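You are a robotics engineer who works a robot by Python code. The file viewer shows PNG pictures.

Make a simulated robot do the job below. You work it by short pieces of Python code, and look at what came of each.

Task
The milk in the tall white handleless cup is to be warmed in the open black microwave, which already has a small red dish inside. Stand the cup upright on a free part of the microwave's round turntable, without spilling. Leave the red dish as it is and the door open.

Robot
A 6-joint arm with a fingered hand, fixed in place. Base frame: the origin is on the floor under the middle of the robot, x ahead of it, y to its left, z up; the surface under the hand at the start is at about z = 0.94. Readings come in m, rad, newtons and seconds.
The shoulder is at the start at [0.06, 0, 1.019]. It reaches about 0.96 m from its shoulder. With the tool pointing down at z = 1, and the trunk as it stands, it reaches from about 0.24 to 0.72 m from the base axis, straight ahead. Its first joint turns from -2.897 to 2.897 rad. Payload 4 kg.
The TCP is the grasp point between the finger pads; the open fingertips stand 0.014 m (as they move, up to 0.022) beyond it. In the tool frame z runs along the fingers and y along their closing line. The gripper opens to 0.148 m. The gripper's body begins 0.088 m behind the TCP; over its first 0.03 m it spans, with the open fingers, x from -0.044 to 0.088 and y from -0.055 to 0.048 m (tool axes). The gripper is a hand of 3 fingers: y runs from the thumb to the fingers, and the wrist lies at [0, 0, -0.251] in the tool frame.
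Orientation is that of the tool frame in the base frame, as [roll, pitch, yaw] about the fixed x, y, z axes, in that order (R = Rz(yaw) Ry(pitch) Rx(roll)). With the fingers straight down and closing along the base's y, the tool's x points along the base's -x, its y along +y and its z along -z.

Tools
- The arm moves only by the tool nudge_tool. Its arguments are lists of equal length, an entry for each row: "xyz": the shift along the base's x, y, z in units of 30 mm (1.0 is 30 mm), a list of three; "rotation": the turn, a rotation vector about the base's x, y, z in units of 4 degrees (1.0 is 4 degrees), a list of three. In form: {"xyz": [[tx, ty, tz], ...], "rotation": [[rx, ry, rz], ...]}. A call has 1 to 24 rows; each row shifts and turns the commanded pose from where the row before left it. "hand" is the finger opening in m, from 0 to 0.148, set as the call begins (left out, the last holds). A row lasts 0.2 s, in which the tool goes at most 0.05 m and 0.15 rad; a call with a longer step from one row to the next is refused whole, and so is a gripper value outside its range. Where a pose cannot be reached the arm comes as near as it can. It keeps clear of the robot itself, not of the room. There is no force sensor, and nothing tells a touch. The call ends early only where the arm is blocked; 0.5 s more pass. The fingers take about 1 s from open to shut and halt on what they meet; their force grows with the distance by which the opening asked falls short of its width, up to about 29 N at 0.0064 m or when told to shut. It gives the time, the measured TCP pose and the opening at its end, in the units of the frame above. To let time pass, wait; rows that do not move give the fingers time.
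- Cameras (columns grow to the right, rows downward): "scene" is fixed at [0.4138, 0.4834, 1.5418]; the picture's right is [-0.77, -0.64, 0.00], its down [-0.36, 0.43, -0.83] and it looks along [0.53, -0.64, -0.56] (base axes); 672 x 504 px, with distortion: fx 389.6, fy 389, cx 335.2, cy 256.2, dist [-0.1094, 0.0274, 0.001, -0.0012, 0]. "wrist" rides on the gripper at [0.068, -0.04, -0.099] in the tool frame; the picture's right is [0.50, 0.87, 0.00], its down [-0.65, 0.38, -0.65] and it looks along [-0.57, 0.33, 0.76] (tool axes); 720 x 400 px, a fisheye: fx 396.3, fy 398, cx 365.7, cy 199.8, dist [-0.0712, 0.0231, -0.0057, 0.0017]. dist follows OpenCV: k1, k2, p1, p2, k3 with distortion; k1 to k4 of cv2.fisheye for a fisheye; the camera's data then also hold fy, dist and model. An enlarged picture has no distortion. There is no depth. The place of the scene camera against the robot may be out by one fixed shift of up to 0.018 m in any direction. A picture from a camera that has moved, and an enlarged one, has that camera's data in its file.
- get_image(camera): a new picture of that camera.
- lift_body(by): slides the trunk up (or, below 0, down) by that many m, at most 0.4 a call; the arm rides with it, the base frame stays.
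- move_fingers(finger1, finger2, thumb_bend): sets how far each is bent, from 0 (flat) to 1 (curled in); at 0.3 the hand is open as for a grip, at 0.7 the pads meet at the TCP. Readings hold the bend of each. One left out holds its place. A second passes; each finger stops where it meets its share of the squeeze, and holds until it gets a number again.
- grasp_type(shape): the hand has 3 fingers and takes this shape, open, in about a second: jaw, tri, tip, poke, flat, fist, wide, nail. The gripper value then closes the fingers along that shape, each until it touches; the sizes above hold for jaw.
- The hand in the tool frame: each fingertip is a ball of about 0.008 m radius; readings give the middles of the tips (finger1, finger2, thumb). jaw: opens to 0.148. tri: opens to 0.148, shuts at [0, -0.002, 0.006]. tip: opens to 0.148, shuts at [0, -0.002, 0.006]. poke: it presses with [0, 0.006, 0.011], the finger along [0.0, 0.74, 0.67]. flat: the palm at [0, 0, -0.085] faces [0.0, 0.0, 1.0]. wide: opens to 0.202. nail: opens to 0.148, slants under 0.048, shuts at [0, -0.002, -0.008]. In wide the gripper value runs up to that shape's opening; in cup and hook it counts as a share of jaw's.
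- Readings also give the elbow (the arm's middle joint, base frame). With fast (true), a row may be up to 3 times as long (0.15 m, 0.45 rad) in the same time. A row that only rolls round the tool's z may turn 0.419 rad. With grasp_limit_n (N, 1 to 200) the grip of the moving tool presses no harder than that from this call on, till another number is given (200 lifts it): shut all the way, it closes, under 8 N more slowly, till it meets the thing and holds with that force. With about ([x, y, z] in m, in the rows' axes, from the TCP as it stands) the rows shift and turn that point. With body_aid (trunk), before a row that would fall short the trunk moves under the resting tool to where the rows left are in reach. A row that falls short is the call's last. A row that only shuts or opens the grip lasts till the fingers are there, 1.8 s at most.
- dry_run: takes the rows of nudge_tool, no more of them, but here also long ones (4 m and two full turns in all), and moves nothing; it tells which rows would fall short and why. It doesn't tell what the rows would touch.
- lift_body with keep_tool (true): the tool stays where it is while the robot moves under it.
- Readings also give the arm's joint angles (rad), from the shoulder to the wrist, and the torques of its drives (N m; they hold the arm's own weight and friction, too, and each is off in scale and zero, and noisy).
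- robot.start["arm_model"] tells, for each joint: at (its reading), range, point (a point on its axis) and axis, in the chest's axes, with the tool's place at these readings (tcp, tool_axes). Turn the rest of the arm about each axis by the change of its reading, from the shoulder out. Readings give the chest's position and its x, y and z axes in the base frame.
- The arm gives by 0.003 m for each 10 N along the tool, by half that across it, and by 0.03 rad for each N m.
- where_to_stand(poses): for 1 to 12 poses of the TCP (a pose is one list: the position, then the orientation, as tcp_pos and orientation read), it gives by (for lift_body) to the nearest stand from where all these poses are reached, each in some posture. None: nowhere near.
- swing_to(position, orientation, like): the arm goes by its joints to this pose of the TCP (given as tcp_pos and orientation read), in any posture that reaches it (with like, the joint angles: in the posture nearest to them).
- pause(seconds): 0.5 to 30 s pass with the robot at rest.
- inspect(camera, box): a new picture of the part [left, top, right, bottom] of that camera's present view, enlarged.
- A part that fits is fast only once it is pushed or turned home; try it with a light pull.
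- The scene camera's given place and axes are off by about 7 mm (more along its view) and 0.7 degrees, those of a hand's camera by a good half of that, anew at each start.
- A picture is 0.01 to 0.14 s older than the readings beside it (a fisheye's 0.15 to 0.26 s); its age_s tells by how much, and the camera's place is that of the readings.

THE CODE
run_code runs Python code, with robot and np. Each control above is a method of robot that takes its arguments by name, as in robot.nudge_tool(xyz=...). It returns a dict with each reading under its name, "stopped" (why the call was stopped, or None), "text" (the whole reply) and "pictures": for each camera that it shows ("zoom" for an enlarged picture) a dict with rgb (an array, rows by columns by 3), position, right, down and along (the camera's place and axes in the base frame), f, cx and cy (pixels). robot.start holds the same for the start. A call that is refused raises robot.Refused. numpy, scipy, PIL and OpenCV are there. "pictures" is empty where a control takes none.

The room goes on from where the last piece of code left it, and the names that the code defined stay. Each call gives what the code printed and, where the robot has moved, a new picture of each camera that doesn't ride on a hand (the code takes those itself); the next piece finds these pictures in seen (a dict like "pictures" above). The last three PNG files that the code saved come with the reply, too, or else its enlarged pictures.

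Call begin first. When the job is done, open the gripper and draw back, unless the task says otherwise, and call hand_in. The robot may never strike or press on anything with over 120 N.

Request:
begin()

```text
The code runs in /workdir/runs/start0.
time: 0.0
tcp_pos: [0.4232, 0.0404, 1.2326]
orientation: [3.141, -0.001, 3.141]
finger_gap: 0.1478
shape: jaw
bend: [0.3, 0.3, 0.3]
fingertips: [[0.0709, 0.0404, 0.006], [-0.0715, 0.041, 0.0059], [-0.0002, -0.0822, 0.0063]]
joint angles: [-0.11, 0.056, 0.0, 1.391, -0.71, 2.089, -2.171]
joint torques: [-0.7, -11.27, -0.16, -9.71, -0.11, -0.05, -0.07]
elbow: [0.1177, 0.0066, 1.4087]
trunk travel left (down, up): [-0.45, 0.14]
chest position: [-0.0007, 0.0009, 1.0194]
chest axes: [[1.0, 0.0, 0.0], [0.0, 1.0, -0.0005], [0.0, 0.0005, 1.0]]
at 0 s; pictures: scene
```

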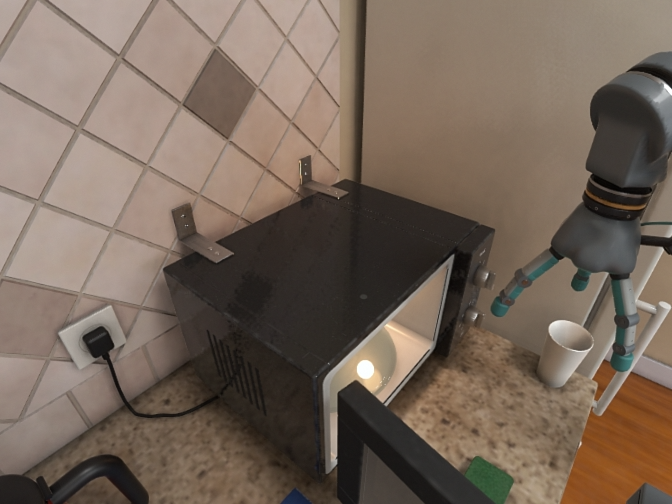

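```python
from PIL import Image
import cv2
print(robot.start.keys())
print(robot.start['arm_model'])
for k,v in robot.start['pictures'].items():
    print(k,{a:b for a,b in v.items() if a!='rgb'})
w=robot.get_image(camera='wrist')
print(w['text'])
p=w['pictures']['wrist']
print({a:b for a,b in p.items() if a!='rgb'})
Image.fromarray(p['rgb']).save('w0.png')
z=robot.inspect(camera='scene',box=[500,290,640,400])
Image.fromarray(z['pictures']['zoom']['rgb']).save('z0.png')
print({a:b for a,b in z['pictures']['zoom'].items() if a!='rgb'})
z2=robot.inspect(camera='scene',box=[290,230,520,480])
Image.fromarray(z2['pictures']['zoom']['rgb']).save('z1.png')
```

```text
dict_keys(['stopped', 'text', 'time', 'tcp_pos', 'orientation', 'finger_gap', 'shape', 'bend', 'fingertips', 'joint angles', 'joint torques', 'elbow', 'trunk travel left (down, up)', 'chest position', 'chest axes', 'pictures', 'arm_model'])
{'at': [-0.11013, 0.05655, 0.0, 1.39138, -0.71017, 2.08986, -2.17084], 'range': [[-2.86234, 2.86234], [-1.46608, 2.05949], [0.0, 0.0], [0.03491, 2.56563], [-2.86234, 2.86234], [-2.86234, 2.86234], [-3.00197, 3.00197]], 'point': [[0.06, -0.0004, -0.1655], [0.06, -0.0005, 0.0005], [0.0666, 0.0002, 0.118], [0.1193, 0.0059, 0.3899], [0.2132, 0.0163, 0.4395], [0.4224, 0.0394, 0.4655], [0.4224, 0.0395, 0.3955]], 'axis': [[0.0, 0.0005, -1.0], [-0.1099, 0.9939, 0.0004], [0.0, 0.0, 0.0], [-0.1099, 0.9939, 0.0004], [0.9865, 0.109, 0.1226], [0.49, 0.715, -0.4988], [0.0006, 0.0016, -1.0]], 'slides': [False, False, False, False, False, False, False], 'tcp': [0.4225, 0.0398, 0.2148], 'tool_axes': [[-1.0, 0.001, -0.0006], [0.001, 1.0, 0.0016], [0.0006, 0.0016, -1.0]]}
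scene {'position': array([0.4138, 0.4834, 1.5418]), 'right': array([-0.7696, -0.6385,  0.    ]), 'down': array([-0.3601,  0.434 , -0.8258]), 'along': array([ 0.5273, -0.6356, -0.564 ]), 'f': 389.6, 'cx': 335.2, 'cy': 256.2, 'fy': 389.0, 'dist': array([-0.1094,  0.0274,  0.001 , -0.0012,  0.    ]), 'model': 'radial', 'age_s': 0.051}
wrist {'position': array([3.544e-01, 1.100e-03, 1.332e+00]), 'right': array([-4.983e-01,  8.670e-01,  5.000e-04]), 'down': array([0.6547, 0.3759, 0.6557]), 'along': array([ 0.5684,  0.3271, -0.755 ]), 'f': 396.3, 'cx': 365.7, 'cy': 199.8, 'fy': 398.0, 'dist': array([-0.0712,  0.0231, -0.0057,  0.0017]), 'model': 'fisheye', 'age_s': 0.246}
taken
{'position': array([3.544e-01, 1.100e-03, 1.332e+00]), 'right': array([-4.983e-01,  8.670e-01,  5.000e-04]), 'down': array([0.6547, 0.3759, 0.6557]), 'along': array([ 0.5684,  0.3271, -0.755 ]), 'f': 396.3, 'cx': 365.7, 'cy': 199.8, 'fy': 398.0, 'dist': array([-0.0712,  0.0231, -0.0057,  0.0017]), 'model': 'fisheye', 'age_s': 0.246}
{'position': array([0.4138, 0.4834, 1.5418]), 'right': array([-0.7696, -0.6385,  0.    ]), 'down': array([-0.3601,  0.434 , -0.8258]), 'along': array([ 0.5273, -0.6356, -0.564 ]), 'f': 1616.9, 'cx': -699.4, 'cy': -141.5, 'age_s': 0.051}
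at 0 s; pictures: w0.png, z0.png, z1.png
```

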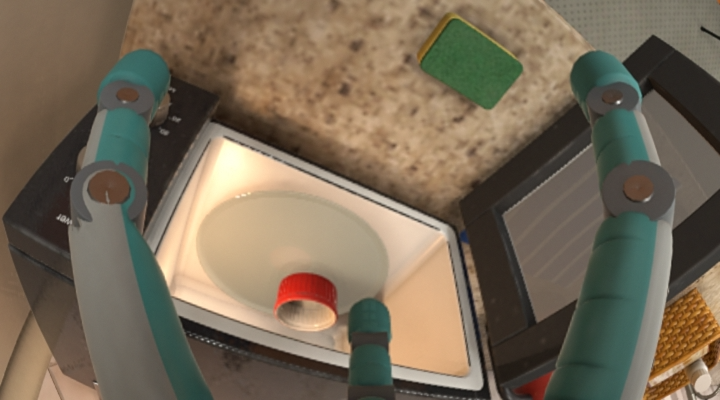

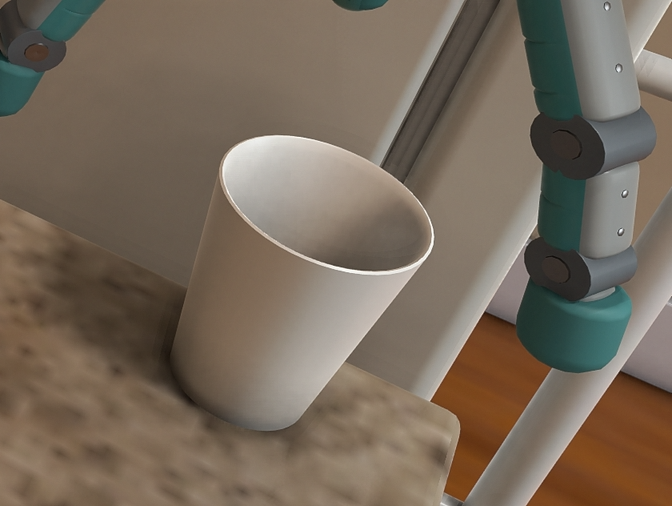

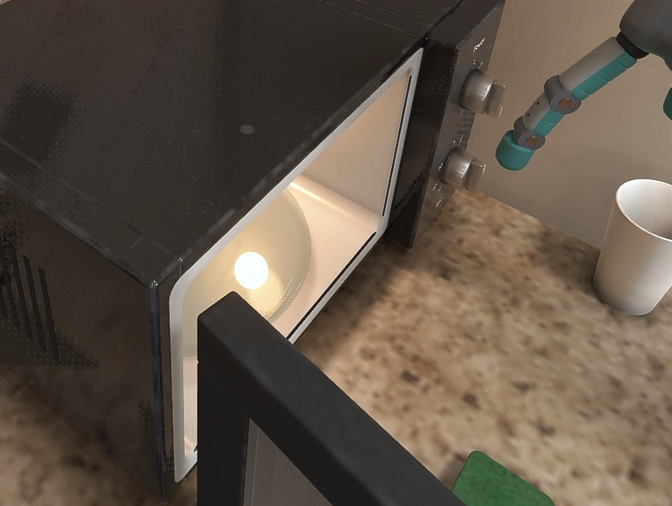

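```python
from scipy.spatial.transform import Rotation as Rot
from scipy.optimize import least_squares
np.set_printoptions(precision=4,suppress=True)
def K(p): return np.array([[p['f'],0,p['cx']],[0,p.get('fy',p['f']),p['cy']],[0,0,1.]])
def Rc(p):
    M=np.array([p['right'],p['down'],p['along']]).T
    u,s,vt=np.linalg.svd(M); return u@vt
def ray(p,uv):
    uv=np.array(uv,float).reshape(-1,1,2)
    m=p.get('model')
    if m=='fisheye': n=cv2.fisheye.undistortPoints(uv,K(p),np.array(p['dist']))
    elif m=='radial': n=cv2.undistortPointsIter(uv,K(p),np.array(p['dist']),None,None,(3,100,1e-9))
    else: n=cv2.undistortPoints(uv,K(p),None)
    n=n.reshape(-1,2); d=np.c_[n,np.ones(len(n))]@Rc(p).T
    d/=np.linalg.norm(d,axis=1)[:,None]
    return d if len(d)>1 else d[0]
def proj(p,X):
    X=np.array(X,float).reshape(-1,3); c=(X-p['position'])@Rc(p)
    m=p.get('model')
    if m=='fisheye':
        r=np.hypot(c[:,0],c[:,1]); th=np.arctan2(r,c[:,2]); k=p['dist']
        td=th*(1+k[0]*th**2+k[1]*th**4+k[2]*th**6+k[3]*th**8)
        u=np.c_[p['f']*td*c[:,0]/r+p['cx'],p['fy']*td*c[:,1]/r+p['cy']]
    else:
        u,_=cv2.projectPoints(c,np.zeros(3),np.zeros(3),K(p),np.array(p['dist']) if m=='radial' else None); u=u.reshape(-1,2)
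    return u if len(u)>1 else u[0]
def onplane(p,uv,val,ax=2):
    d=np.atleast_2d(ray(p,uv)); t=(val-p['position'][ax])/d[:,ax]
    r=p['position']+d*t[:,None]
    return r if len(r)>1 else r[0]
def tri(obs):
    A=np.zeros((3,3));b=np.zeros(3)
    for p,uv in obs:
        d=ray(p,uv);M=np.eye(3)-np.outer(d,d);A+=M;b+=M@p['position']
    X=np.linalg.solve(A,b)
    return X,[np.round(proj(p,X)-np.array(uv),1) for p,uv in obs]
S0=robot.start['pictures']['scene']; W0=p; Z0=z['pictures']['zoom']; Z1=z2['pictures']['zoom']
print('cup base',onplane(Z0,(238,392),0.94))
for h in (1.04,1.05,1.06,1.07): print('rim',onplane(Z0,[(327,203),(220,172),(433,238)],h))
print('sponge',tri([(S0,(478,456)),(W0,(454,13))]))
print('opening corners')
print(tri([(Z1,(424,47)),(W0,(125,300))]))
print('br',tri([(Z1,(385,232)),(W0,(212,122))]))
print('bl',tri([(Z1,(178,482)),(W0,(455,226))]))
print('tl',tri([(Z1,(172,285)),(W0,(483,390))]))
print('door top hinge',tri([(Z1,(198,316)),(W0,(500,390))]))
print('mw bottom right',tri([(Z1,(413,247)),(W0,(220,97))]))
print('mw top right',tri([(S0,(495,230)),(W0,(4,218))]))
print('counter corner',onplane(Z0,(458,415),0.94), onplane(S0,[(572,470),(480,328)],0.94))
for n,t in zip(('f1','f2','th'),robot.start['fingertips']):
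    R=Rot.from_euler('xyz',robot.start['orientation']).as_matrix(); X=R@t+robot.start['tcp_pos']; print(n,X,proj(S0,X),proj(W0,X))
```

```text
cup base [ 0.3867 -0.1372  0.94  ]
rim [[ 0.388  -0.1598  1.04  ]
 [ 0.4276 -0.1504  1.04  ]
 [ 0.3501 -0.1661  1.04  ]]
rim [[ 0.3885 -0.147   1.05  ]
 [ 0.4273 -0.1377  1.05  ]
 [ 0.3513 -0.1532  1.05  ]]
rim [[ 0.3891 -0.1342  1.06  ]
 [ 0.427  -0.1251  1.06  ]
 [ 0.3526 -0.1403  1.06  ]]
rim [[ 0.3896 -0.1214  1.07  ]
 [ 0.4267 -0.1125  1.07  ]
 [ 0.3539 -0.1273  1.07  ]]
sponge (array([0.4116, 0.1153, 0.9661]), [array([14.5, 10.6]), array([-14.8,  19.3])])
opening corners
(array([ 0.5965, -0.0378,  1.2047]), [array([  0.4, -11.7]), array([ 9.3, -9.3])])
br (array([ 0.6014, -0.0421,  0.9728]), [array([-3.4, -8.2]), array([ 5.6, -5.6])])
bl (array([0.6002, 0.279 , 0.9743]), [array([-2.7, -5.6]), array([ 2.2, -2.3])])
tl (array([0.6018, 0.2781, 1.198 ]), [array([ -3.1, -10. ]), array([ 3.9, -4.4])])
door top hinge (array([0.5802, 0.284 , 1.2027]), [array([ -6.4, -19.3]), array([ 7.7, -8.2])])
mw bottom right (array([ 0.5714, -0.0444,  0.9689]), [array([-3.6, -7.4]), array([ 5.2, -5.2])])
mw top right (array([ 0.5677, -0.139 ,  1.2113]), [array([ 0.7, -4. ]), array([ 7.2, -5.9])])
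counter corner [ 0.3091 -0.1859  0.94  ] [[ 0.3061  0.0268  0.94  ]
 [ 0.5542 -0.1827  0.94  ]]
f1 [0.3523 0.0808 1.2267] [612.5674 354.5044] [586.0073  72.2091]
f2 [0.4947 0.0814 1.2267] [491.1506 301.6396] [364.9024 309.8693]
th [ 0.4233 -0.0418  1.2263] [572.0676 277.4293] [142.6622  73.6273]
at 0 s; pictures: none, as the robot has not moved
```

```python
st=robot.start
LOG=[]
def pose(s=None):
    s=s or st
    return np.array(s['tcp_pos']),Rot.from_euler('xyz',s['orientation'])
def rows(P0,R0,P1,R1,dl=0.03,da=0.1,ease=False):
    dP=np.array(P1)-P0; rv=(R1*R0.inv()).as_rotvec()
    n=int(max(1,np.ceil(np.linalg.norm(dP)/dl),np.ceil(np.linalg.norm(rv)/da)))
    if ease:
        n=int(np.ceil(n*1.5))+1
        s=np.linspace(0,1,n+1); s=3*s**2-2*s**3; w=np.diff(s)
    else: w=np.ones(n)/n
    return [list(dP*a/0.03) for a in w],[list(np.degrees(rv)*a/4) for a in w]
def show(s):
    print('t',s['time'],'stop',s['stopped'],'tcp',s['tcp_pos'],'ori',s['orientation'],'gap',s['finger_gap'],'\n q',s['joint angles'],'elbow',s['elbow'],'chest z',s['chest position'][2],'\n tq',s['joint torques'])
def go(P1,R1=None,dl=0.03,da=0.1,ease=False,quiet=False,**kw):
    global st
    P0,R0=pose()
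    if R1 is None: R1=R0
    x,r=rows(P0,R0,P1,R1,dl,da,ease)
    for i in range(0,len(x),24):
        st=robot.nudge_tool(xyz=x[i:i+24],rotation=r[i:i+24],**kw)
        if st['stopped']: print(st['text']); break
    if not quiet: show(st)
    return st
def dry(P1,R1=None):
    P0,R0=pose()
    if R1 is None: R1=R0
    x,r=rows(P0,R0,P1,R1,0.05,0.15)
    return robot.dry_run(xyz=x,rotation=r)['text']
def snap(name):
    robot.pause(seconds=0.5)
    w=robot.get_image(camera='wrist')['pictures']['wrist']
    s=robot.get_image(camera='scene')['pictures']['scene']
    LOG.append(dict(name=name,st=st,w=w,s=s))
    Image.fromarray(w['rgb']).resize((1440,800),Image.BICUBIC).save(name+'.png')
    return w
LOG.append(dict(name='w0',st=robot.start,w=W0,s=S0))
P,R=pose()
R1=Rot.from_euler('z',-90,degrees=True)*R
print(dry([0.38,0.03,1.25],R1))
go([0.38,0.03,1.25],R1)
W1=snap('w1')
```

```text
every row is in reach
fingertips at the last pose, as now bent (base frame): [[0.421, 0.101, 1.245], [0.421, -0.041, 1.245], [0.298, 0.031, 1.245]]
t 3.8 stop None tcp [0.3793, 0.0285, 1.2502] ori [-3.139, 0.001, 1.576] gap 0.1478 
 q [-0.089, -0.044, 0.0, 1.447, -0.756, 2.168, -0.67] elbow [0.0804, 0.0019, 1.41] chest z 1.0194 
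 tq [-0.23, -8.29, -0.18, -9.9, -0.1, 0.02, -0.02]
at 4 s; pictures: scene, w1.png
```

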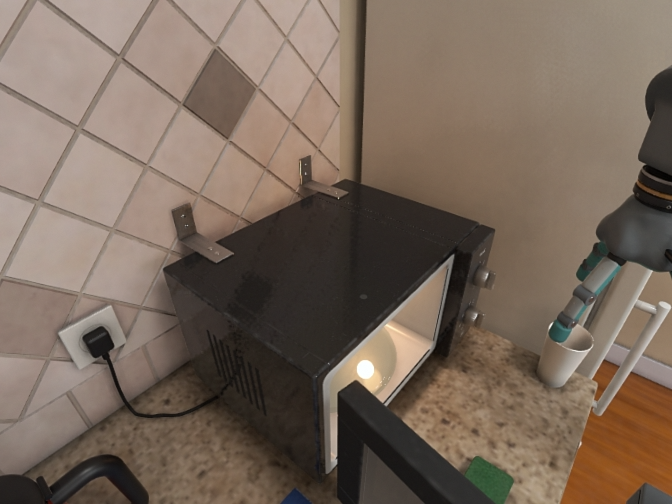

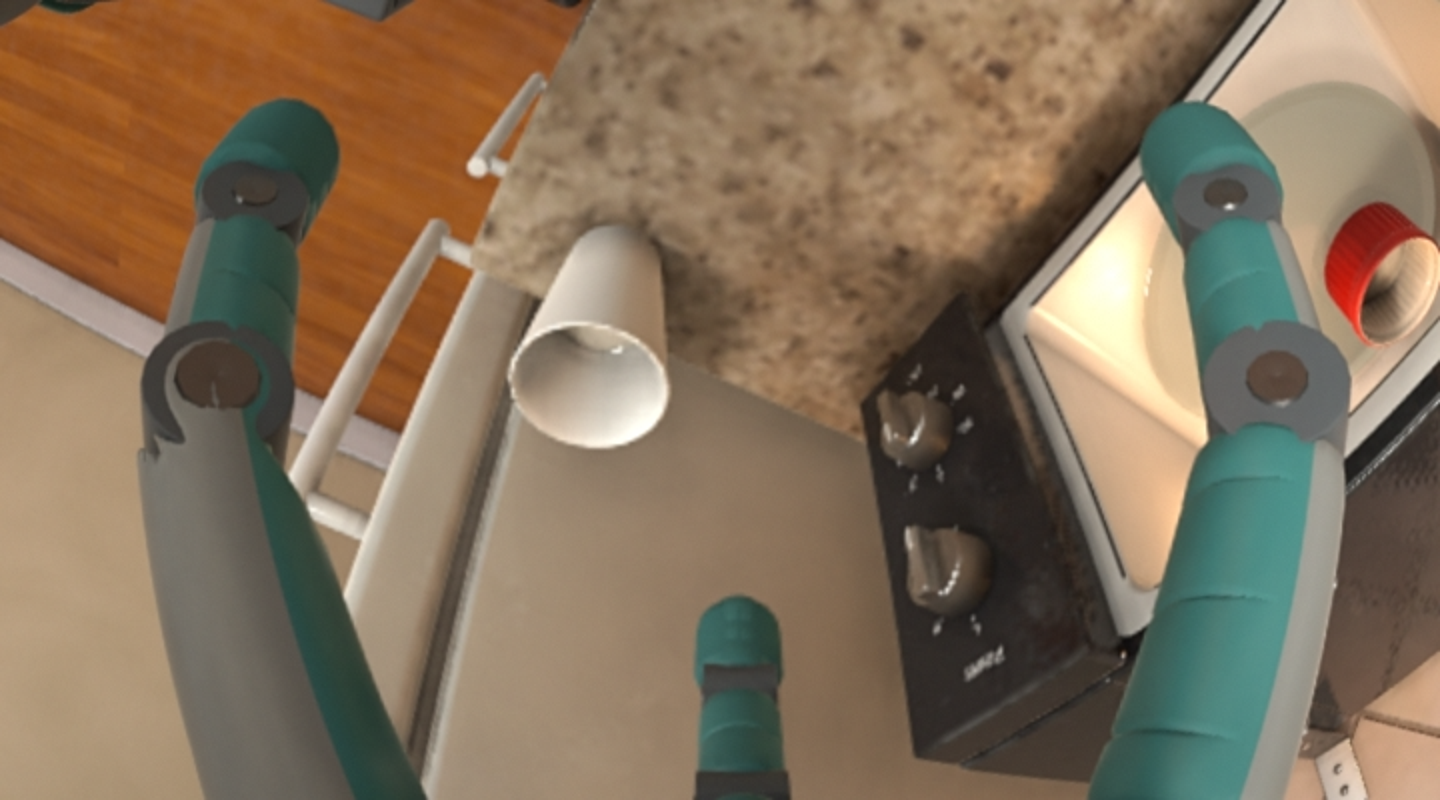

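```python
print(onplane(W1,np.array([(670,355),(860,440),(475,265),(590,10)])/2,0.94))
print('cup rim',tri([(W1,(590/2,385/2)),(Z0,(327,203))]))
P,R=pose()
R2=Rot.from_euler('z',-20,degrees=True)*R
go([0.44,-0.01,1.22],R2)
W2=snap('w2')
Rd=Rot.from_euler('xyz',[np.pi,0,np.pi])
R3=Rot.from_euler('z',-30,degrees=True)*Rd
go([0.40,0.10,1.17],R3)
W3=snap('w3')
```

```text
[[ 0.4618 -0.193   0.94  ]
 [ 0.6143 -0.192   0.94  ]
 [ 0.3219 -0.1912  0.94  ]
 [ 0.3184 -0.0129  0.94  ]]
cup rim (array([ 0.394 , -0.1301,  1.0685]), [array([-2.9, -6.2]), array([ -8.3, -15. ])])
t 6.5 stop None tcp [0.4405, -0.0086, 1.2201] ori [-3.14, -0.001, 1.221] gap 0.1478 
 q [0.024, 0.089, 0.0, 1.395, -0.682, 2.037, -0.356] elbow [0.1338, -0.0018, 1.4041] chest z 1.0194 
 tq [-0.83, -12.95, -0.17, -9.63, -0.13, 0.03, -0.08]
t 10.4 stop None tcp [0.3986, 0.0997, 1.1702] ori [-3.141, 0.004, 2.62] gap 0.1478 
 q [-0.288, 0.005, 0.0, 1.653, -0.562, 1.789, -1.316] elbow [0.097, 0.0099, 1.4131] chest z 1.0194 
 tq [-1.33, -10.82, -0.12, -9.43, -0.01, -0.17, -0.07]
at 11 s; pictures: scene, w2.png, w3.png
```

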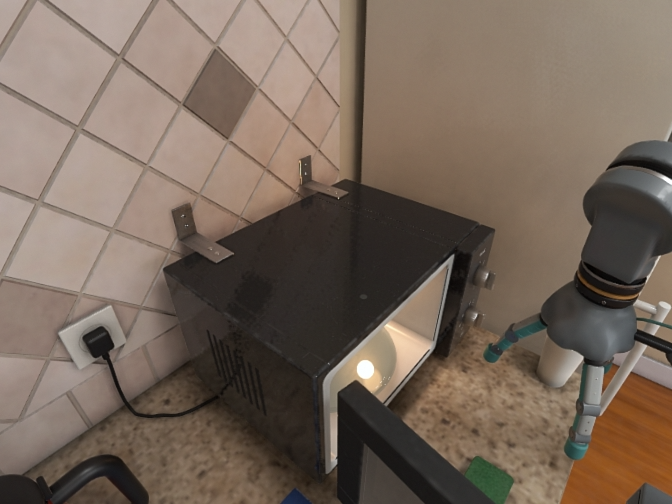

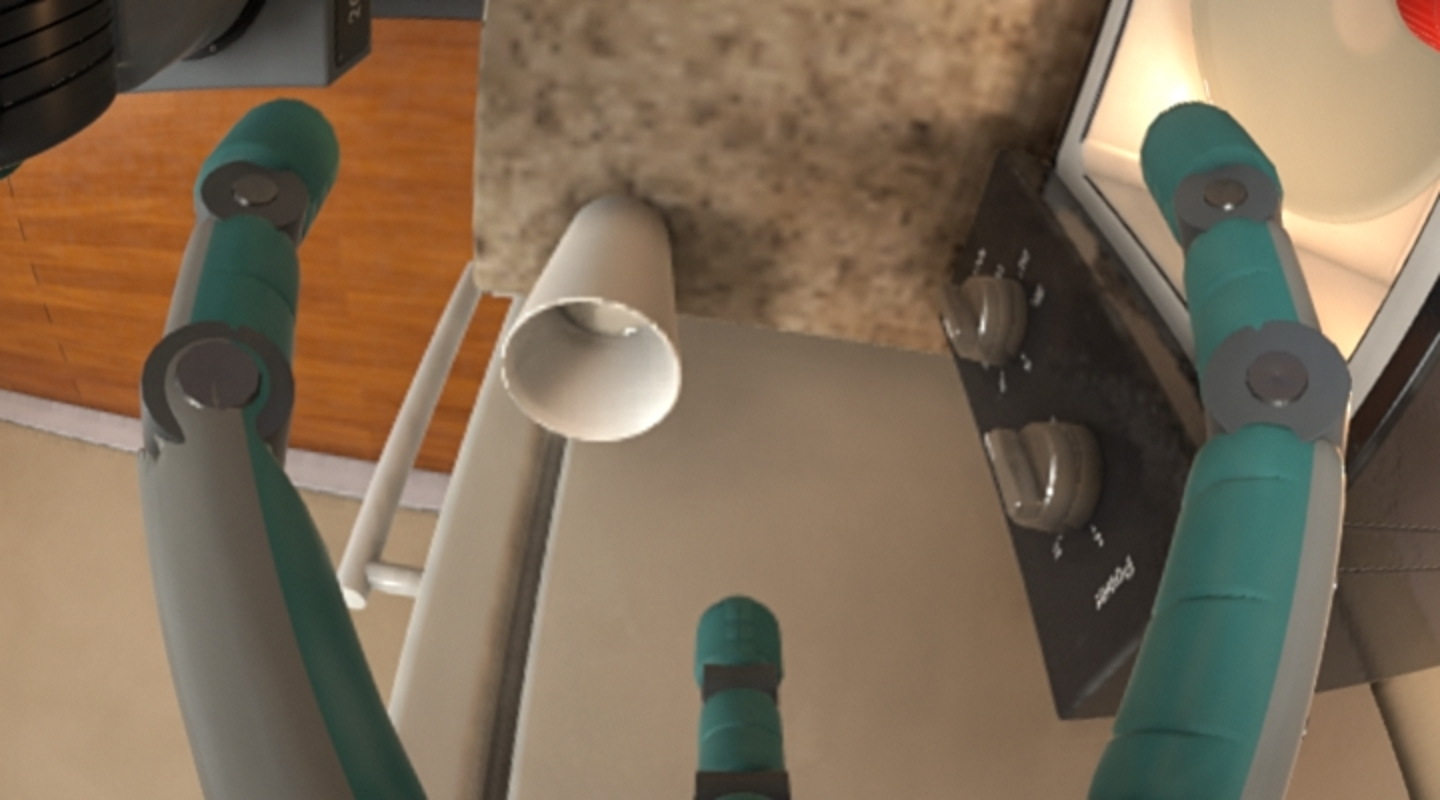

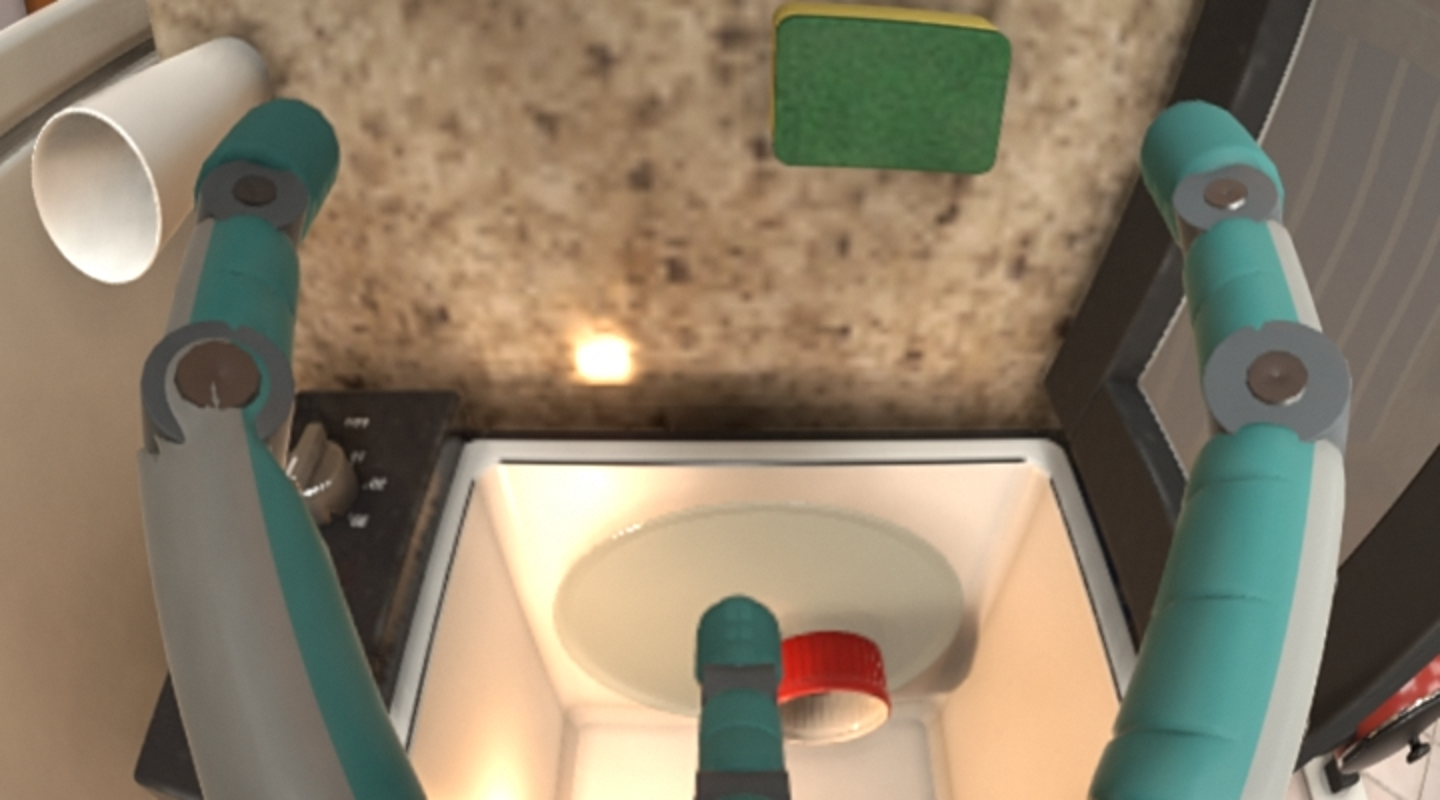

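```python
go([0.42,0.07,1.08],R3)
W4=snap('w4')
R5=Rot.from_euler('y',-20,degrees=True)*Rot.from_euler('z',-45,degrees=True)*Rd
print(dry([0.47,0.13,1.07],R5))
go([0.47,0.13,1.07],R5)
W5=snap('w5')
R6=Rot.from_euler('z',-120,degrees=True)*Rd
go([0.42,0.06,1.10],R3,quiet=True)
go([0.40,0.03,1.12],R6)
W6=snap('w6')
```

```text
t 12.2 stop None tcp [0.4198, 0.0687, 1.0806] ori [3.141, -0.005, 2.618] gap 0.1478 
 q [-0.187, 0.065, 0.0, 1.871, -0.405, 1.431, -1.272] elbow [0.1226, 0.0105, 1.4077] chest z 1.0194 
 tq [-0.68, -11.88, -0.02, -9.46, 0.0, -0.16, 0.01]
every row is in reach
fingertips at the last pose, as now bent (base frame): [[0.453, 0.211, 1.057], [0.547, 0.11, 1.091], [0.419, 0.074, 1.044]]
t 14.4 stop None tcp [0.4699, 0.1325, 1.0692] ori [2.89, 0.247, 2.324] gap 0.1478 
 q [-0.387, 0.038, 0.0, 1.99, -0.431, 0.929, -0.532] elbow [0.11, 0.0199, 1.4087] chest z 1.0194 
 tq [-1.02, -11.68, -0.21, -9.69, -0.13, -0.46, 0.0]
t 20.2 stop None tcp [0.4002, 0.03, 1.1186] ori [-3.141, -0.001, 1.044] gap 0.1478 
 q [-0.087, -0.021, 0.0, 1.847, -0.461, 1.566, 0.152] elbow [0.0886, 0.0031, 1.4137] chest z 1.0194 
 tq [-0.34, -10.15, -0.23, -9.64, 0.02, -0.13, 0.0]
at 21 s; pictures: scene, w4.png, w5.png, w6.png
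```

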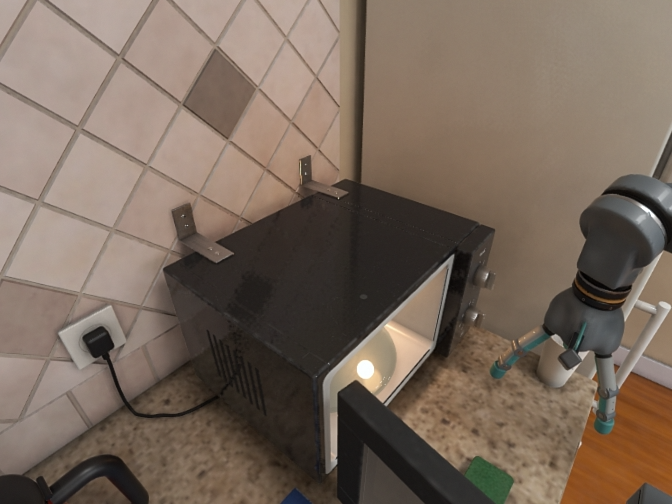

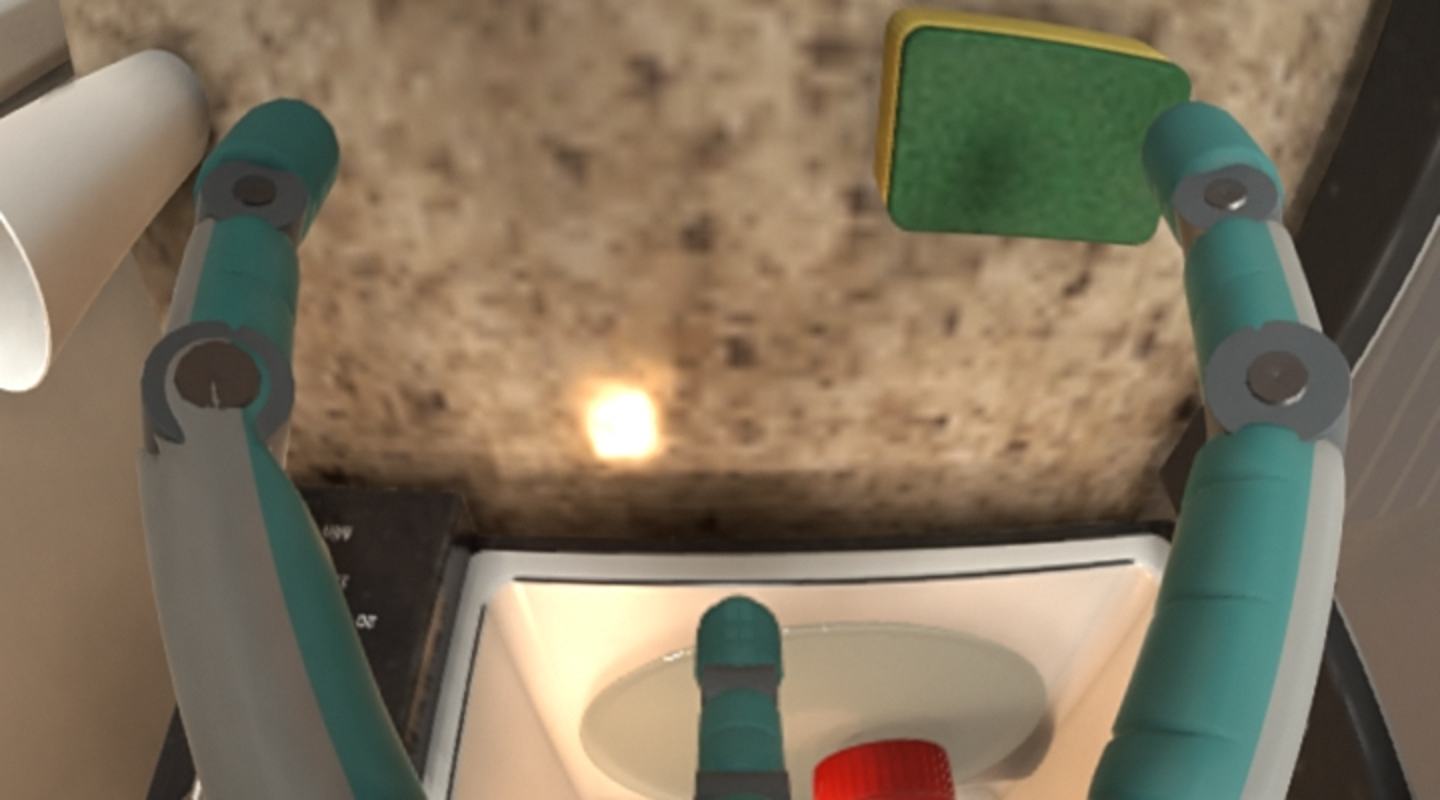

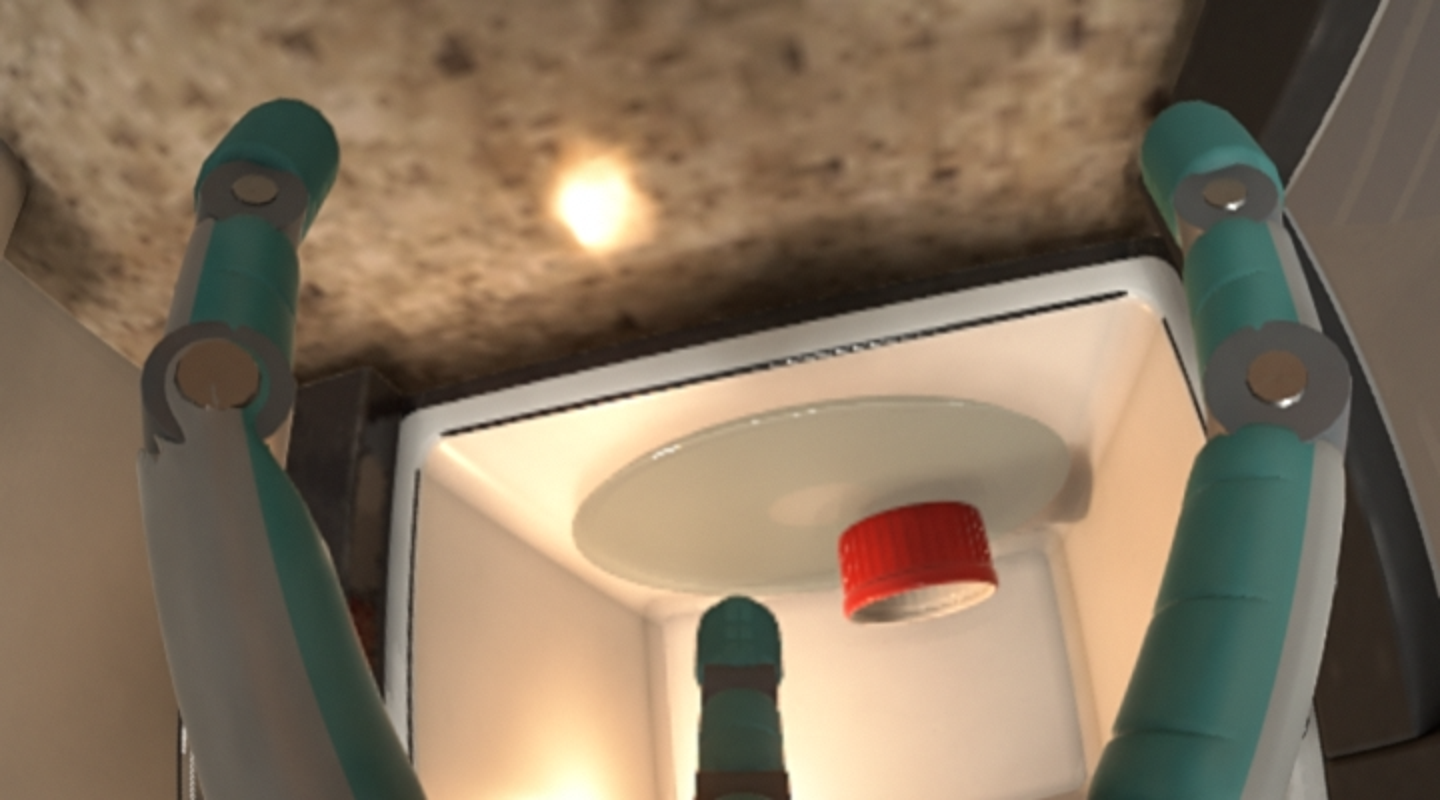

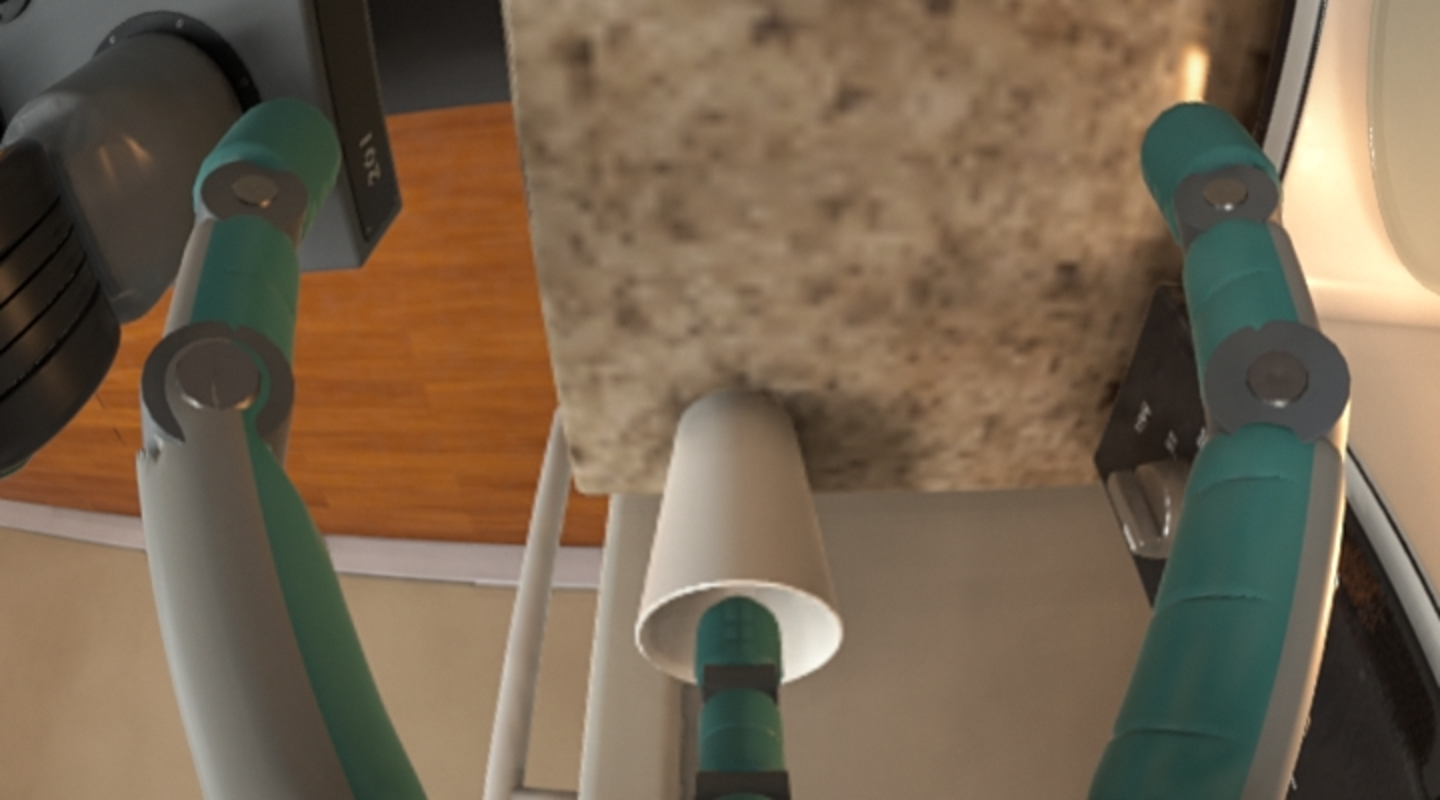

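```python
def ortho(p,z=0.94,xr=(0.32,0.60),yr=(-0.2,0.3),res=0.0008):
    xs=np.arange(xr[0],xr[1],res); ys=np.arange(yr[0],yr[1],res)
    X,Y=np.meshgrid(xs,ys,indexing='ij')
    Pn=np.c_[X.ravel(),Y.ravel(),np.full(X.size,z)]
    uv=proj(p,Pn).astype(np.float32).reshape(X.shape+(2,))
    im=cv2.remap(p['rgb'],uv[...,0],uv[...,1],cv2.INTER_CUBIC,borderValue=0)
    return im,uv,X,Y
views=[l['w'] for l in LOG]+[S0]
orth=[ortho(v) for v in views]
Image.fromarray(np.vstack([np.hstack([o[0] for o in orth[i:i+2]]) for i in (0,2,4,6)])).save('orth.png')
def gray(im):
    g=cv2.cvtColor(im,cv2.COLOR_RGB2GRAY).astype(np.float32)
    g=cv2.GaussianBlur(g,(0,0),1.5); m=cv2.GaussianBlur(g,(0,0),12)
    return (g-m)/(m+10)
def cmask(im):
    h=cv2.cvtColor(im,cv2.COLOR_RGB2HSV)
    return ((h[...,0]>5)&(h[...,0]<22)&(h[...,1]>45)&(h[...,2]>25)&(h[...,2]<240)).astype(np.uint8)
G=[gray(o[0]) for o in orth]; M=[cmask(o[0]) for o in orth]
matches=[]
hw=20;sr=20
for i in range(len(views)):
  for j in range(i+1,len(views)):
    ms=[]
    for a in range(hw+sr,G[i].shape[0]-hw-sr,20):
      for b in range(hw+sr,G[i].shape[1]-hw-sr,20):
        if M[i][a-hw:a+hw+1,b-hw:b+hw+1].mean()<0.98 or M[j][a-hw:a+hw+1,b-hw:b+hw+1].mean()<0.98: continue
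        T=G[i][a-hw:a+hw+1,b-hw:b+hw+1]
        if T.std()<0.04: continue
        r=cv2.matchTemplate(G[j][a-hw-sr:a+hw+sr+1,b-hw-sr:b+hw+sr+1],T,cv2.TM_CCOEFF_NORMED)
        k=np.unravel_index(r.argmax(),r.shape)
        if r.max()<0.8 or min(k)==0 or max(k)==2*sr: continue
        da=k[0]-sr+0.5*(r[k[0]-1,k[1]]-r[k[0]+1,k[1]])/(r[k[0]-1,k[1]]-2*r[k]+r[k[0]+1,k[1]])
        db=k[1]-sr+0.5*(r[k[0],k[1]-1]-r[k[0],k[1]+1])/(r[k[0],k[1]-1]-2*r[k]+r[k[0],k[1]+1])
        Xa=np.array([orth[i][2][a,b],orth[i][3][a,b],0.94]); Xb=Xa+np.array([da,db,0])*0.0008
        ms.append((i,j,proj(views[i],Xa),proj(views[j],Xb),Xb-Xa))
    if ms: print(i,j,len(ms),np.median([m[4] for m in ms],0)*1000)
    matches+=ms
```

```text
0 1 73 [-2.3665  2.0501  0.    ]
0 2 32 [-2.3864  1.5419  0.    ]
0 3 136 [-1.463   0.5353  0.    ]
0 4 115 [-1.3339  2.1577  0.    ]
0 5 56 [0.7997 1.2076 0.    ]
0 6 48 [-0.8885  0.9562  0.    ]
0 7 58 [-14.4577   1.3795   0.    ]
1 2 109 [ 0.0972 -1.3234  0.    ]
1 3 98 [ 0.7721 -1.5602  0.    ]
1 4 78 [ 0.9093 -0.0379  0.    ]
1 5 54 [ 2.6202 -3.3965  0.    ]
1 6 146 [ 1.3187 -1.3322  0.    ]
1 7 162 [-11.9823   1.7997   0.    ]
2 3 51 [ 0.8889 -0.6871  0.    ]
2 4 35 [1.0772 0.8057 0.    ]
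2 5 36 [ 2.4271 -2.8349  0.    ]
2 6 114 [ 1.2018 -0.0881  0.    ]
2 7 113 [-11.985   3.885   0.   ]
3 4 150 [0.1076 1.5651 0.    ]
3 5 63 [2.4675 0.6783 0.    ]
3 6 79 [0.4628 0.4026 0.    ]
3 7 115 [-12.7258   2.1177   0.    ]
4 5 48 [ 2.4634 -0.9386  0.    ]
4 6 60 [ 0.3099 -1.0176  0.    ]
4 7 94 [-12.8464   0.4254   0.    ]
5 6 45 [-1.1896  2.3787  0.    ]
5 7 46 [-14.2295   6.1147   0.    ]
6 7 161 [-12.9574   3.3765   0.    ]
at 21 s; pictures: orth.png
```

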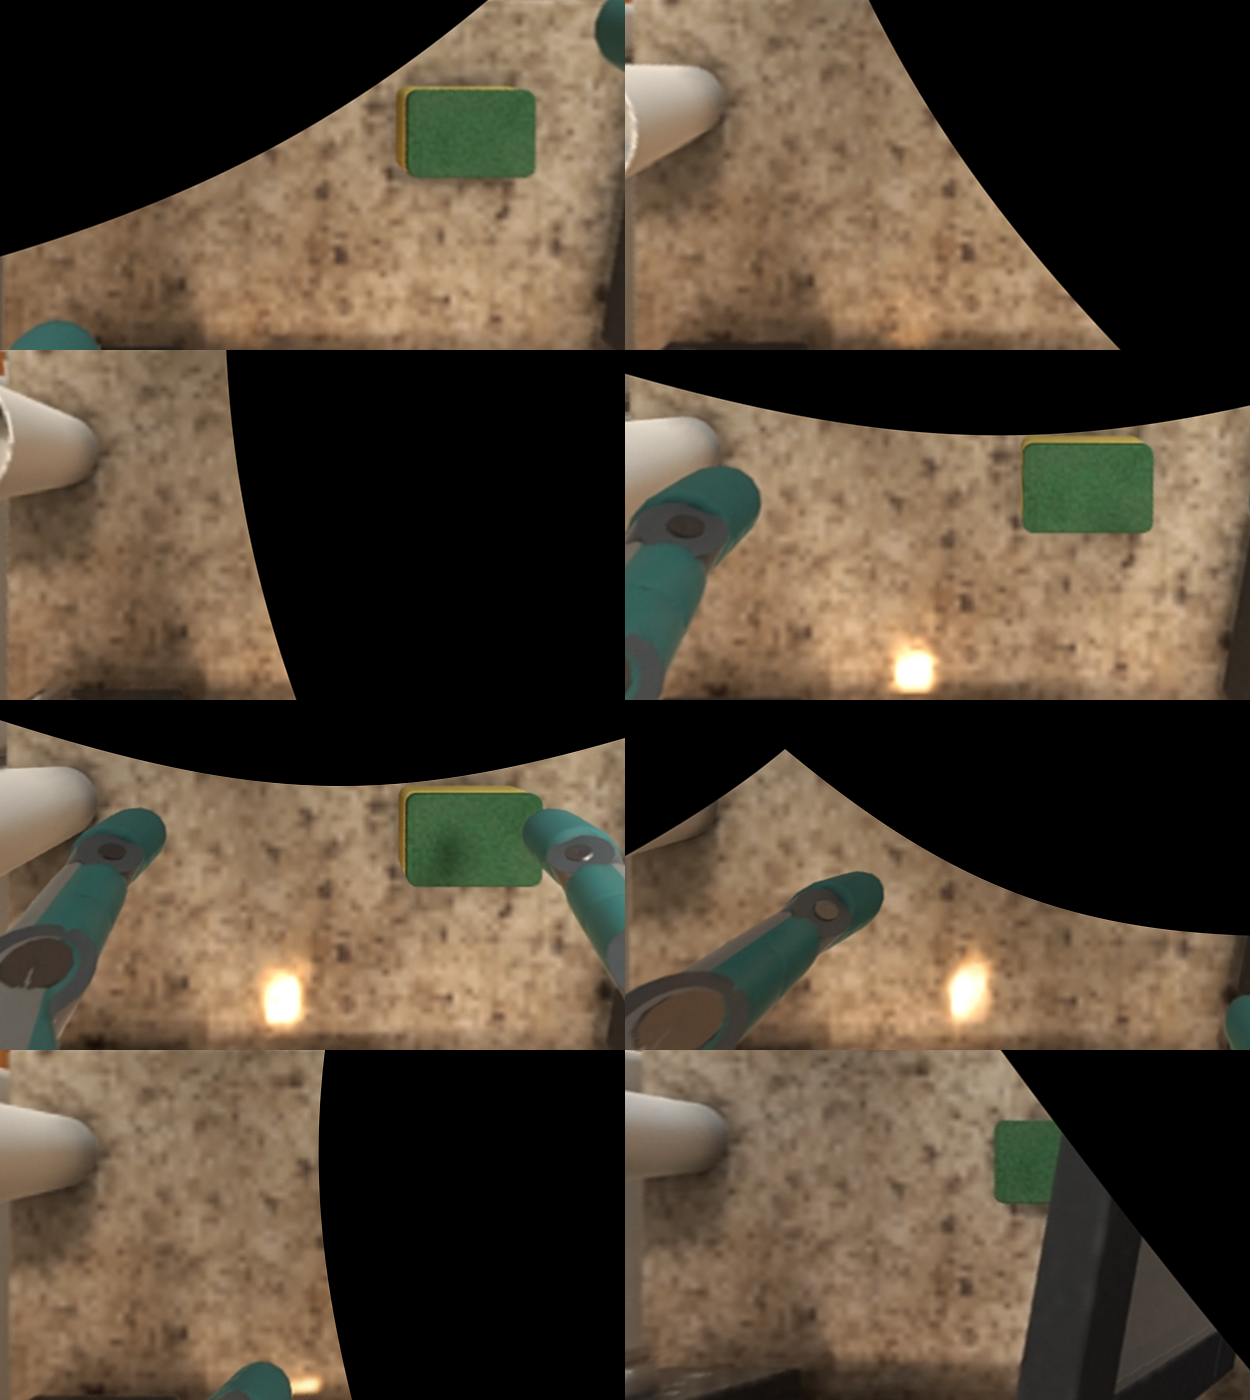

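```python
def corr(p,x):
    q=dict(p); R=Rc(p); q['position']=p['position']+R@x[:3]; R2=R@Rot.from_rotvec(x[3:6]).as_matrix()
    q['right'],q['down'],q['along']=R2.T; return q
from collections import defaultdict
grp=defaultdict(list)
for m in matches: grp[(m[0],m[1])].append(m)
grp={k:(np.array([m[2] for m in v]),np.array([m[3] for m in v])) for k,v in grp.items()}
nv=len(views)-1
def build(x):
    V=[corr(corr(views[i],x[:6]),x[13+6*i:19+6*i]) for i in range(nv)]+[corr(S0,x[6:12])]
    return V
def res(x):
    V=build(x); z=0.94+x[12]; r=[]
    for (i,j),(a,b) in grp.items():
        r.append(((onplane(V[i],a,z)-onplane(V[j],b,z))[:,:2]/0.001).ravel()*0.5)
    r+= [x[:3]/0.003,x[3:6]/0.006,x[6:9]/0.012,x[9:12]/0.01,[x[12]/0.01]]
    for i in range(nv): r+=[x[13+6*i:16+6*i]/0.0005,x[16+6*i:19+6*i]/0.002]
    return np.concatenate(r)
sol=least_squares(res,np.zeros(13+6*nv),loss='soft_l1',x_scale=0.001)
xs=sol.x; print(xs[:13]); print(xs[13:].reshape(-1,6)); print(np.std(sol.fun))
C=np.linalg.inv(sol.jac.T@sol.jac); print(np.sqrt(np.diag(C))[:13])
V=build(xs); HE=xs[:6]; SC=xs[6:12]; ZC=0.94+xs[12]
Z0c=corr(Z0,SC); Z1c=corr(Z1,SC); S0c=corr(S0,SC)
for n,t in zip(('f1','f2','th'),robot.start['fingertips']):
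    R=Rot.from_euler('xyz',robot.start['orientation']).as_matrix(); X=R@t+robot.start['tcp_pos']; print(n,X,proj(S0c,X),proj(V[0],X))
def h(u,v): return ((u+0.5)/2-0.5,(v+0.5)/2-0.5)
print('floor strip right end',tri([(V[3],h(499,461)),(V[4],h(514,579)),(V[5],h(441,435))]))
print('floor strip left end',tri([(V[3],h(1027,460)),(V[4],h(1133,562)),(V[5],h(1127,293))]))
print('panel low corner',tri([(V[3],h(457,393)),(V[4],h(462,493)),(V[5],h(365,366)),(V[1],h(963,292)),(V[2],h(1002,150))]))
print('panel top outer',tri([(V[1],h(917,757)),(V[2],h(1060,717)),(V[3],h(135,775)),(V[0],(4,218))]))
print('knob hi',tri([(V[1],h(918,565)),(V[2],h(1008,480))]))
print('tr inner',tri([(V[1],h(1135,590)),(Z1c,(412,70))]))
print('tr outer',tri([(V[1],h(1125,637)),(Z1c,(422,47))]))
print('tl outer',tri([(V[0],(483,390)),(Z1c,(172,285))]))
```

```text
[-0.0022 -0.001  -0.0013 -0.0061  0.0046  0.0046 -0.0116 -0.0091 -0.0098
  0.0056 -0.0024  0.0013  0.0032]
[[ 0.0003 -0.0003  0.0003  0.0019  0.0017  0.0005]
 [-0.0001 -0.     -0.0003 -0.0008 -0.0006  0.    ]
 [ 0.0001 -0.0003 -0.0001  0.0008  0.0003  0.0003]
 [-0.      0.0001 -0.0003 -0.0007  0.0006  0.    ]
 [-0.0005  0.0004  0.0002 -0.0014 -0.0006 -0.0002]
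 [-0.0001  0.0001 -0.0002 -0.0006 -0.0001 -0.0006]
 [ 0.0001 -0.0001  0.0005  0.0006 -0.0005  0.0004]]
0.25622896741099194
[0.0006 0.0015 0.0015 0.0017 0.0031 0.0032 0.0023 0.0024 0.0025 0.002
 0.004  0.0029 0.0022]
f1 [0.3523 0.0808 1.2267] [617.452  362.0226] [586.8283  75.064 ]
f2 [0.4947 0.0814 1.2267] [498.0335 309.7859] [366.9965 310.0937]
th [ 0.4233 -0.0418  1.2263] [576.8231 285.2702] [145.3227  76.9765]
floor strip right end (array([ 0.6141, -0.0259,  0.9823]), [array([-0.1, -0. ]), array([ 0.1, -0.1]), array([0.1, 0.1])])
floor strip left end (array([0.6179, 0.2631, 0.9802]), [array([-0.4,  0.3]), array([ 0.4, -0.3]), array([ 0. , -0.2])])
panel low corner (array([ 0.5863, -0.05  ,  0.9578]), [array([ 0.1, -0.5]), array([-1.3,  0.6]), array([2.1, 0.7]), array([-0.8, -0.4]), array([-0.2, -0. ])])
panel top outer (array([ 0.5851, -0.1549,  1.2074]), [array([-0.6, -0.8]), array([ 0.7, -0.7]), array([-0.1,  1. ]), array([-0.7, -0.1])])
knob hi (array([ 0.5541, -0.1047,  1.1375]), [array([-0.2,  0.8]), array([ 0.1, -1. ])])
tr inner (array([ 0.6121, -0.0328,  1.1812]), [array([-0. , -1.2]), array([ 0.1, -1.2])])
tr outer (array([ 0.6117, -0.0447,  1.1986]), [array([ 0. , -0.6]), array([ 0.1, -0.6])])
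tl outer (array([0.6126, 0.2832, 1.1996]), [array([ 0.3, -0.3]), array([-0.2, -0.7])])
at 21 s; pictures: none, as the robot has not moved
```

```python
def circ(c,r,n=360):
    t=np.linspace(0,2*np.pi,n,endpoint=False); return np.c_[c[0]+r*np.cos(t),c[1]+r*np.sin(t),np.full(n,c[2])]
def fitc(obs,x0,fixz=None):
    def f(x):
        r=[]
        for p,pts in obs:
            u=proj(p,circ((x[0],x[1],x[2] if fixz is None else fixz),x[3],1440))
            for q in pts:
                d=np.linalg.norm(u-q,axis=1); k=d.argmin(); t=u[(k+1)%len(u)]-u[k-1]; t/=np.linalg.norm(t)
                e=np.array(q)-u[k]; r.append((t[0]*e[1]-t[1]*e[0])*396/p['f'])
        return np.array(r)
    s=least_squares(f,x0,x_scale=0.001,diff_step=1e-4); print(s.x,'rms',np.sqrt(np.mean(s.fun**2))); return s.x
H=lambda L:[h(*a) for a in L]
rim=fitc([(V[1],H([(510,375),(670,392),(585,321),(600,448)])),(V[2],H([(501,360),(682,378),(585,297),(600,441)])),(V[6],H([(635,634),(843,632),(738,580)])),(V[3],H([(32,175),(80,108),(161,220),(120,283)])),(Z0c,[(219,175),(275,135),(434,238),(370,273)])],[0.4,-0.13,1.06,0.04])
base=fitc([(V[1],H([(615,225),(590,231),(648,236)])),(V[2],H([(620,196),(590,204),(655,206)])),(V[6],H([(738,390),(700,398),(775,398)])),(V[3],H([(230,38),(262,55)])),(V[4],H([(160,50),(195,72),(209,115)])),(Z0c,[(172,358),(200,408),(265,431)])],[0.4,-0.13,0.943,0.028],fixz=ZC)
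tt=fitc([(V[3],H([(553,610),(963,603),(760,502),(620,530),(900,530),(650,703)])),(V[4],H([(580,732),(1047,700),(860,622),(680,653)])),(V[5],H([(573,522),(1071,462),(880,396),(665,452),(690,592)])),(V[0],[(197,238),(388,265),(270,191),(245,301)]),(V[1],H([(1320,83),(1143,320)])),(V[2],H([(1340,222),(1192,50)]))],[0.76,0.12,1.0,0.125])
dish=fitc([(V[3],H([(891,708),(830,744),(830,692)])),(V[5],H([(843,611),(998,581),(900,622),(920,582)])),(V[0],[(276,311),(337,315),(306,331),(306,295)]),(V[1],H([(1360,310),(1375,345),(1420,237)]))],[0.8,0.16,1.04,0.04])
dishb=fitc([(V[3],H([(830,631),(875,645)])),(V[5],H([(930,502),(850,528),(975,508)])),(V[0],[(306,272),(285,278),(330,282)]),(V[4],H([(885,739),(830,757),(940,745)])),(V[1],H([(1326,265),(1345,222),(1380,203)]))],[0.8,0.16,1.0,0.035])
def overlay(p,curves,name,s=2):
    im=cv2.resize(p['rgb'],None,fx=s,fy=s,interpolation=cv2.INTER_CUBIC)
    for c in curves:
        u=(np.atleast_2d(proj(p,c))+0.5)*s-0.5
        for q in u[::4]:
            if np.all(np.abs(q)<5000): cv2.circle(im,(int(round(q[0])),int(round(q[1]))),1,(0,0,255),-1)
    Image.fromarray(im).save(name)
cs=[circ(rim[:3],rim[3]),circ((base[0],base[1],ZC),base[3]),circ(tt[:3],tt[3]),circ(dish[:3],dish[3]),circ(dishb[:3],dishb[3])]
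overlay(V[5],cs,'o5.png');overlay(V[1],cs,'o1.png');overlay(V[0],cs,'o0.png')
```

```text
[ 0.4009 -0.1486  1.0581  0.0398] rms 0.38477359550899126
[ 0.401  -0.1479  1.9758  0.0273] rms 0.5977922635159396
[0.7602 0.1174 0.997  0.1333] rms 1.175490990345407
[0.8004 0.1616 1.04   0.044 ] rms 1.3915161802163507
[0.7999 0.1616 0.9955 0.0403] rms 0.4120473175869248
at 21 s; pictures: o5.png, o1.png, o0.png
```

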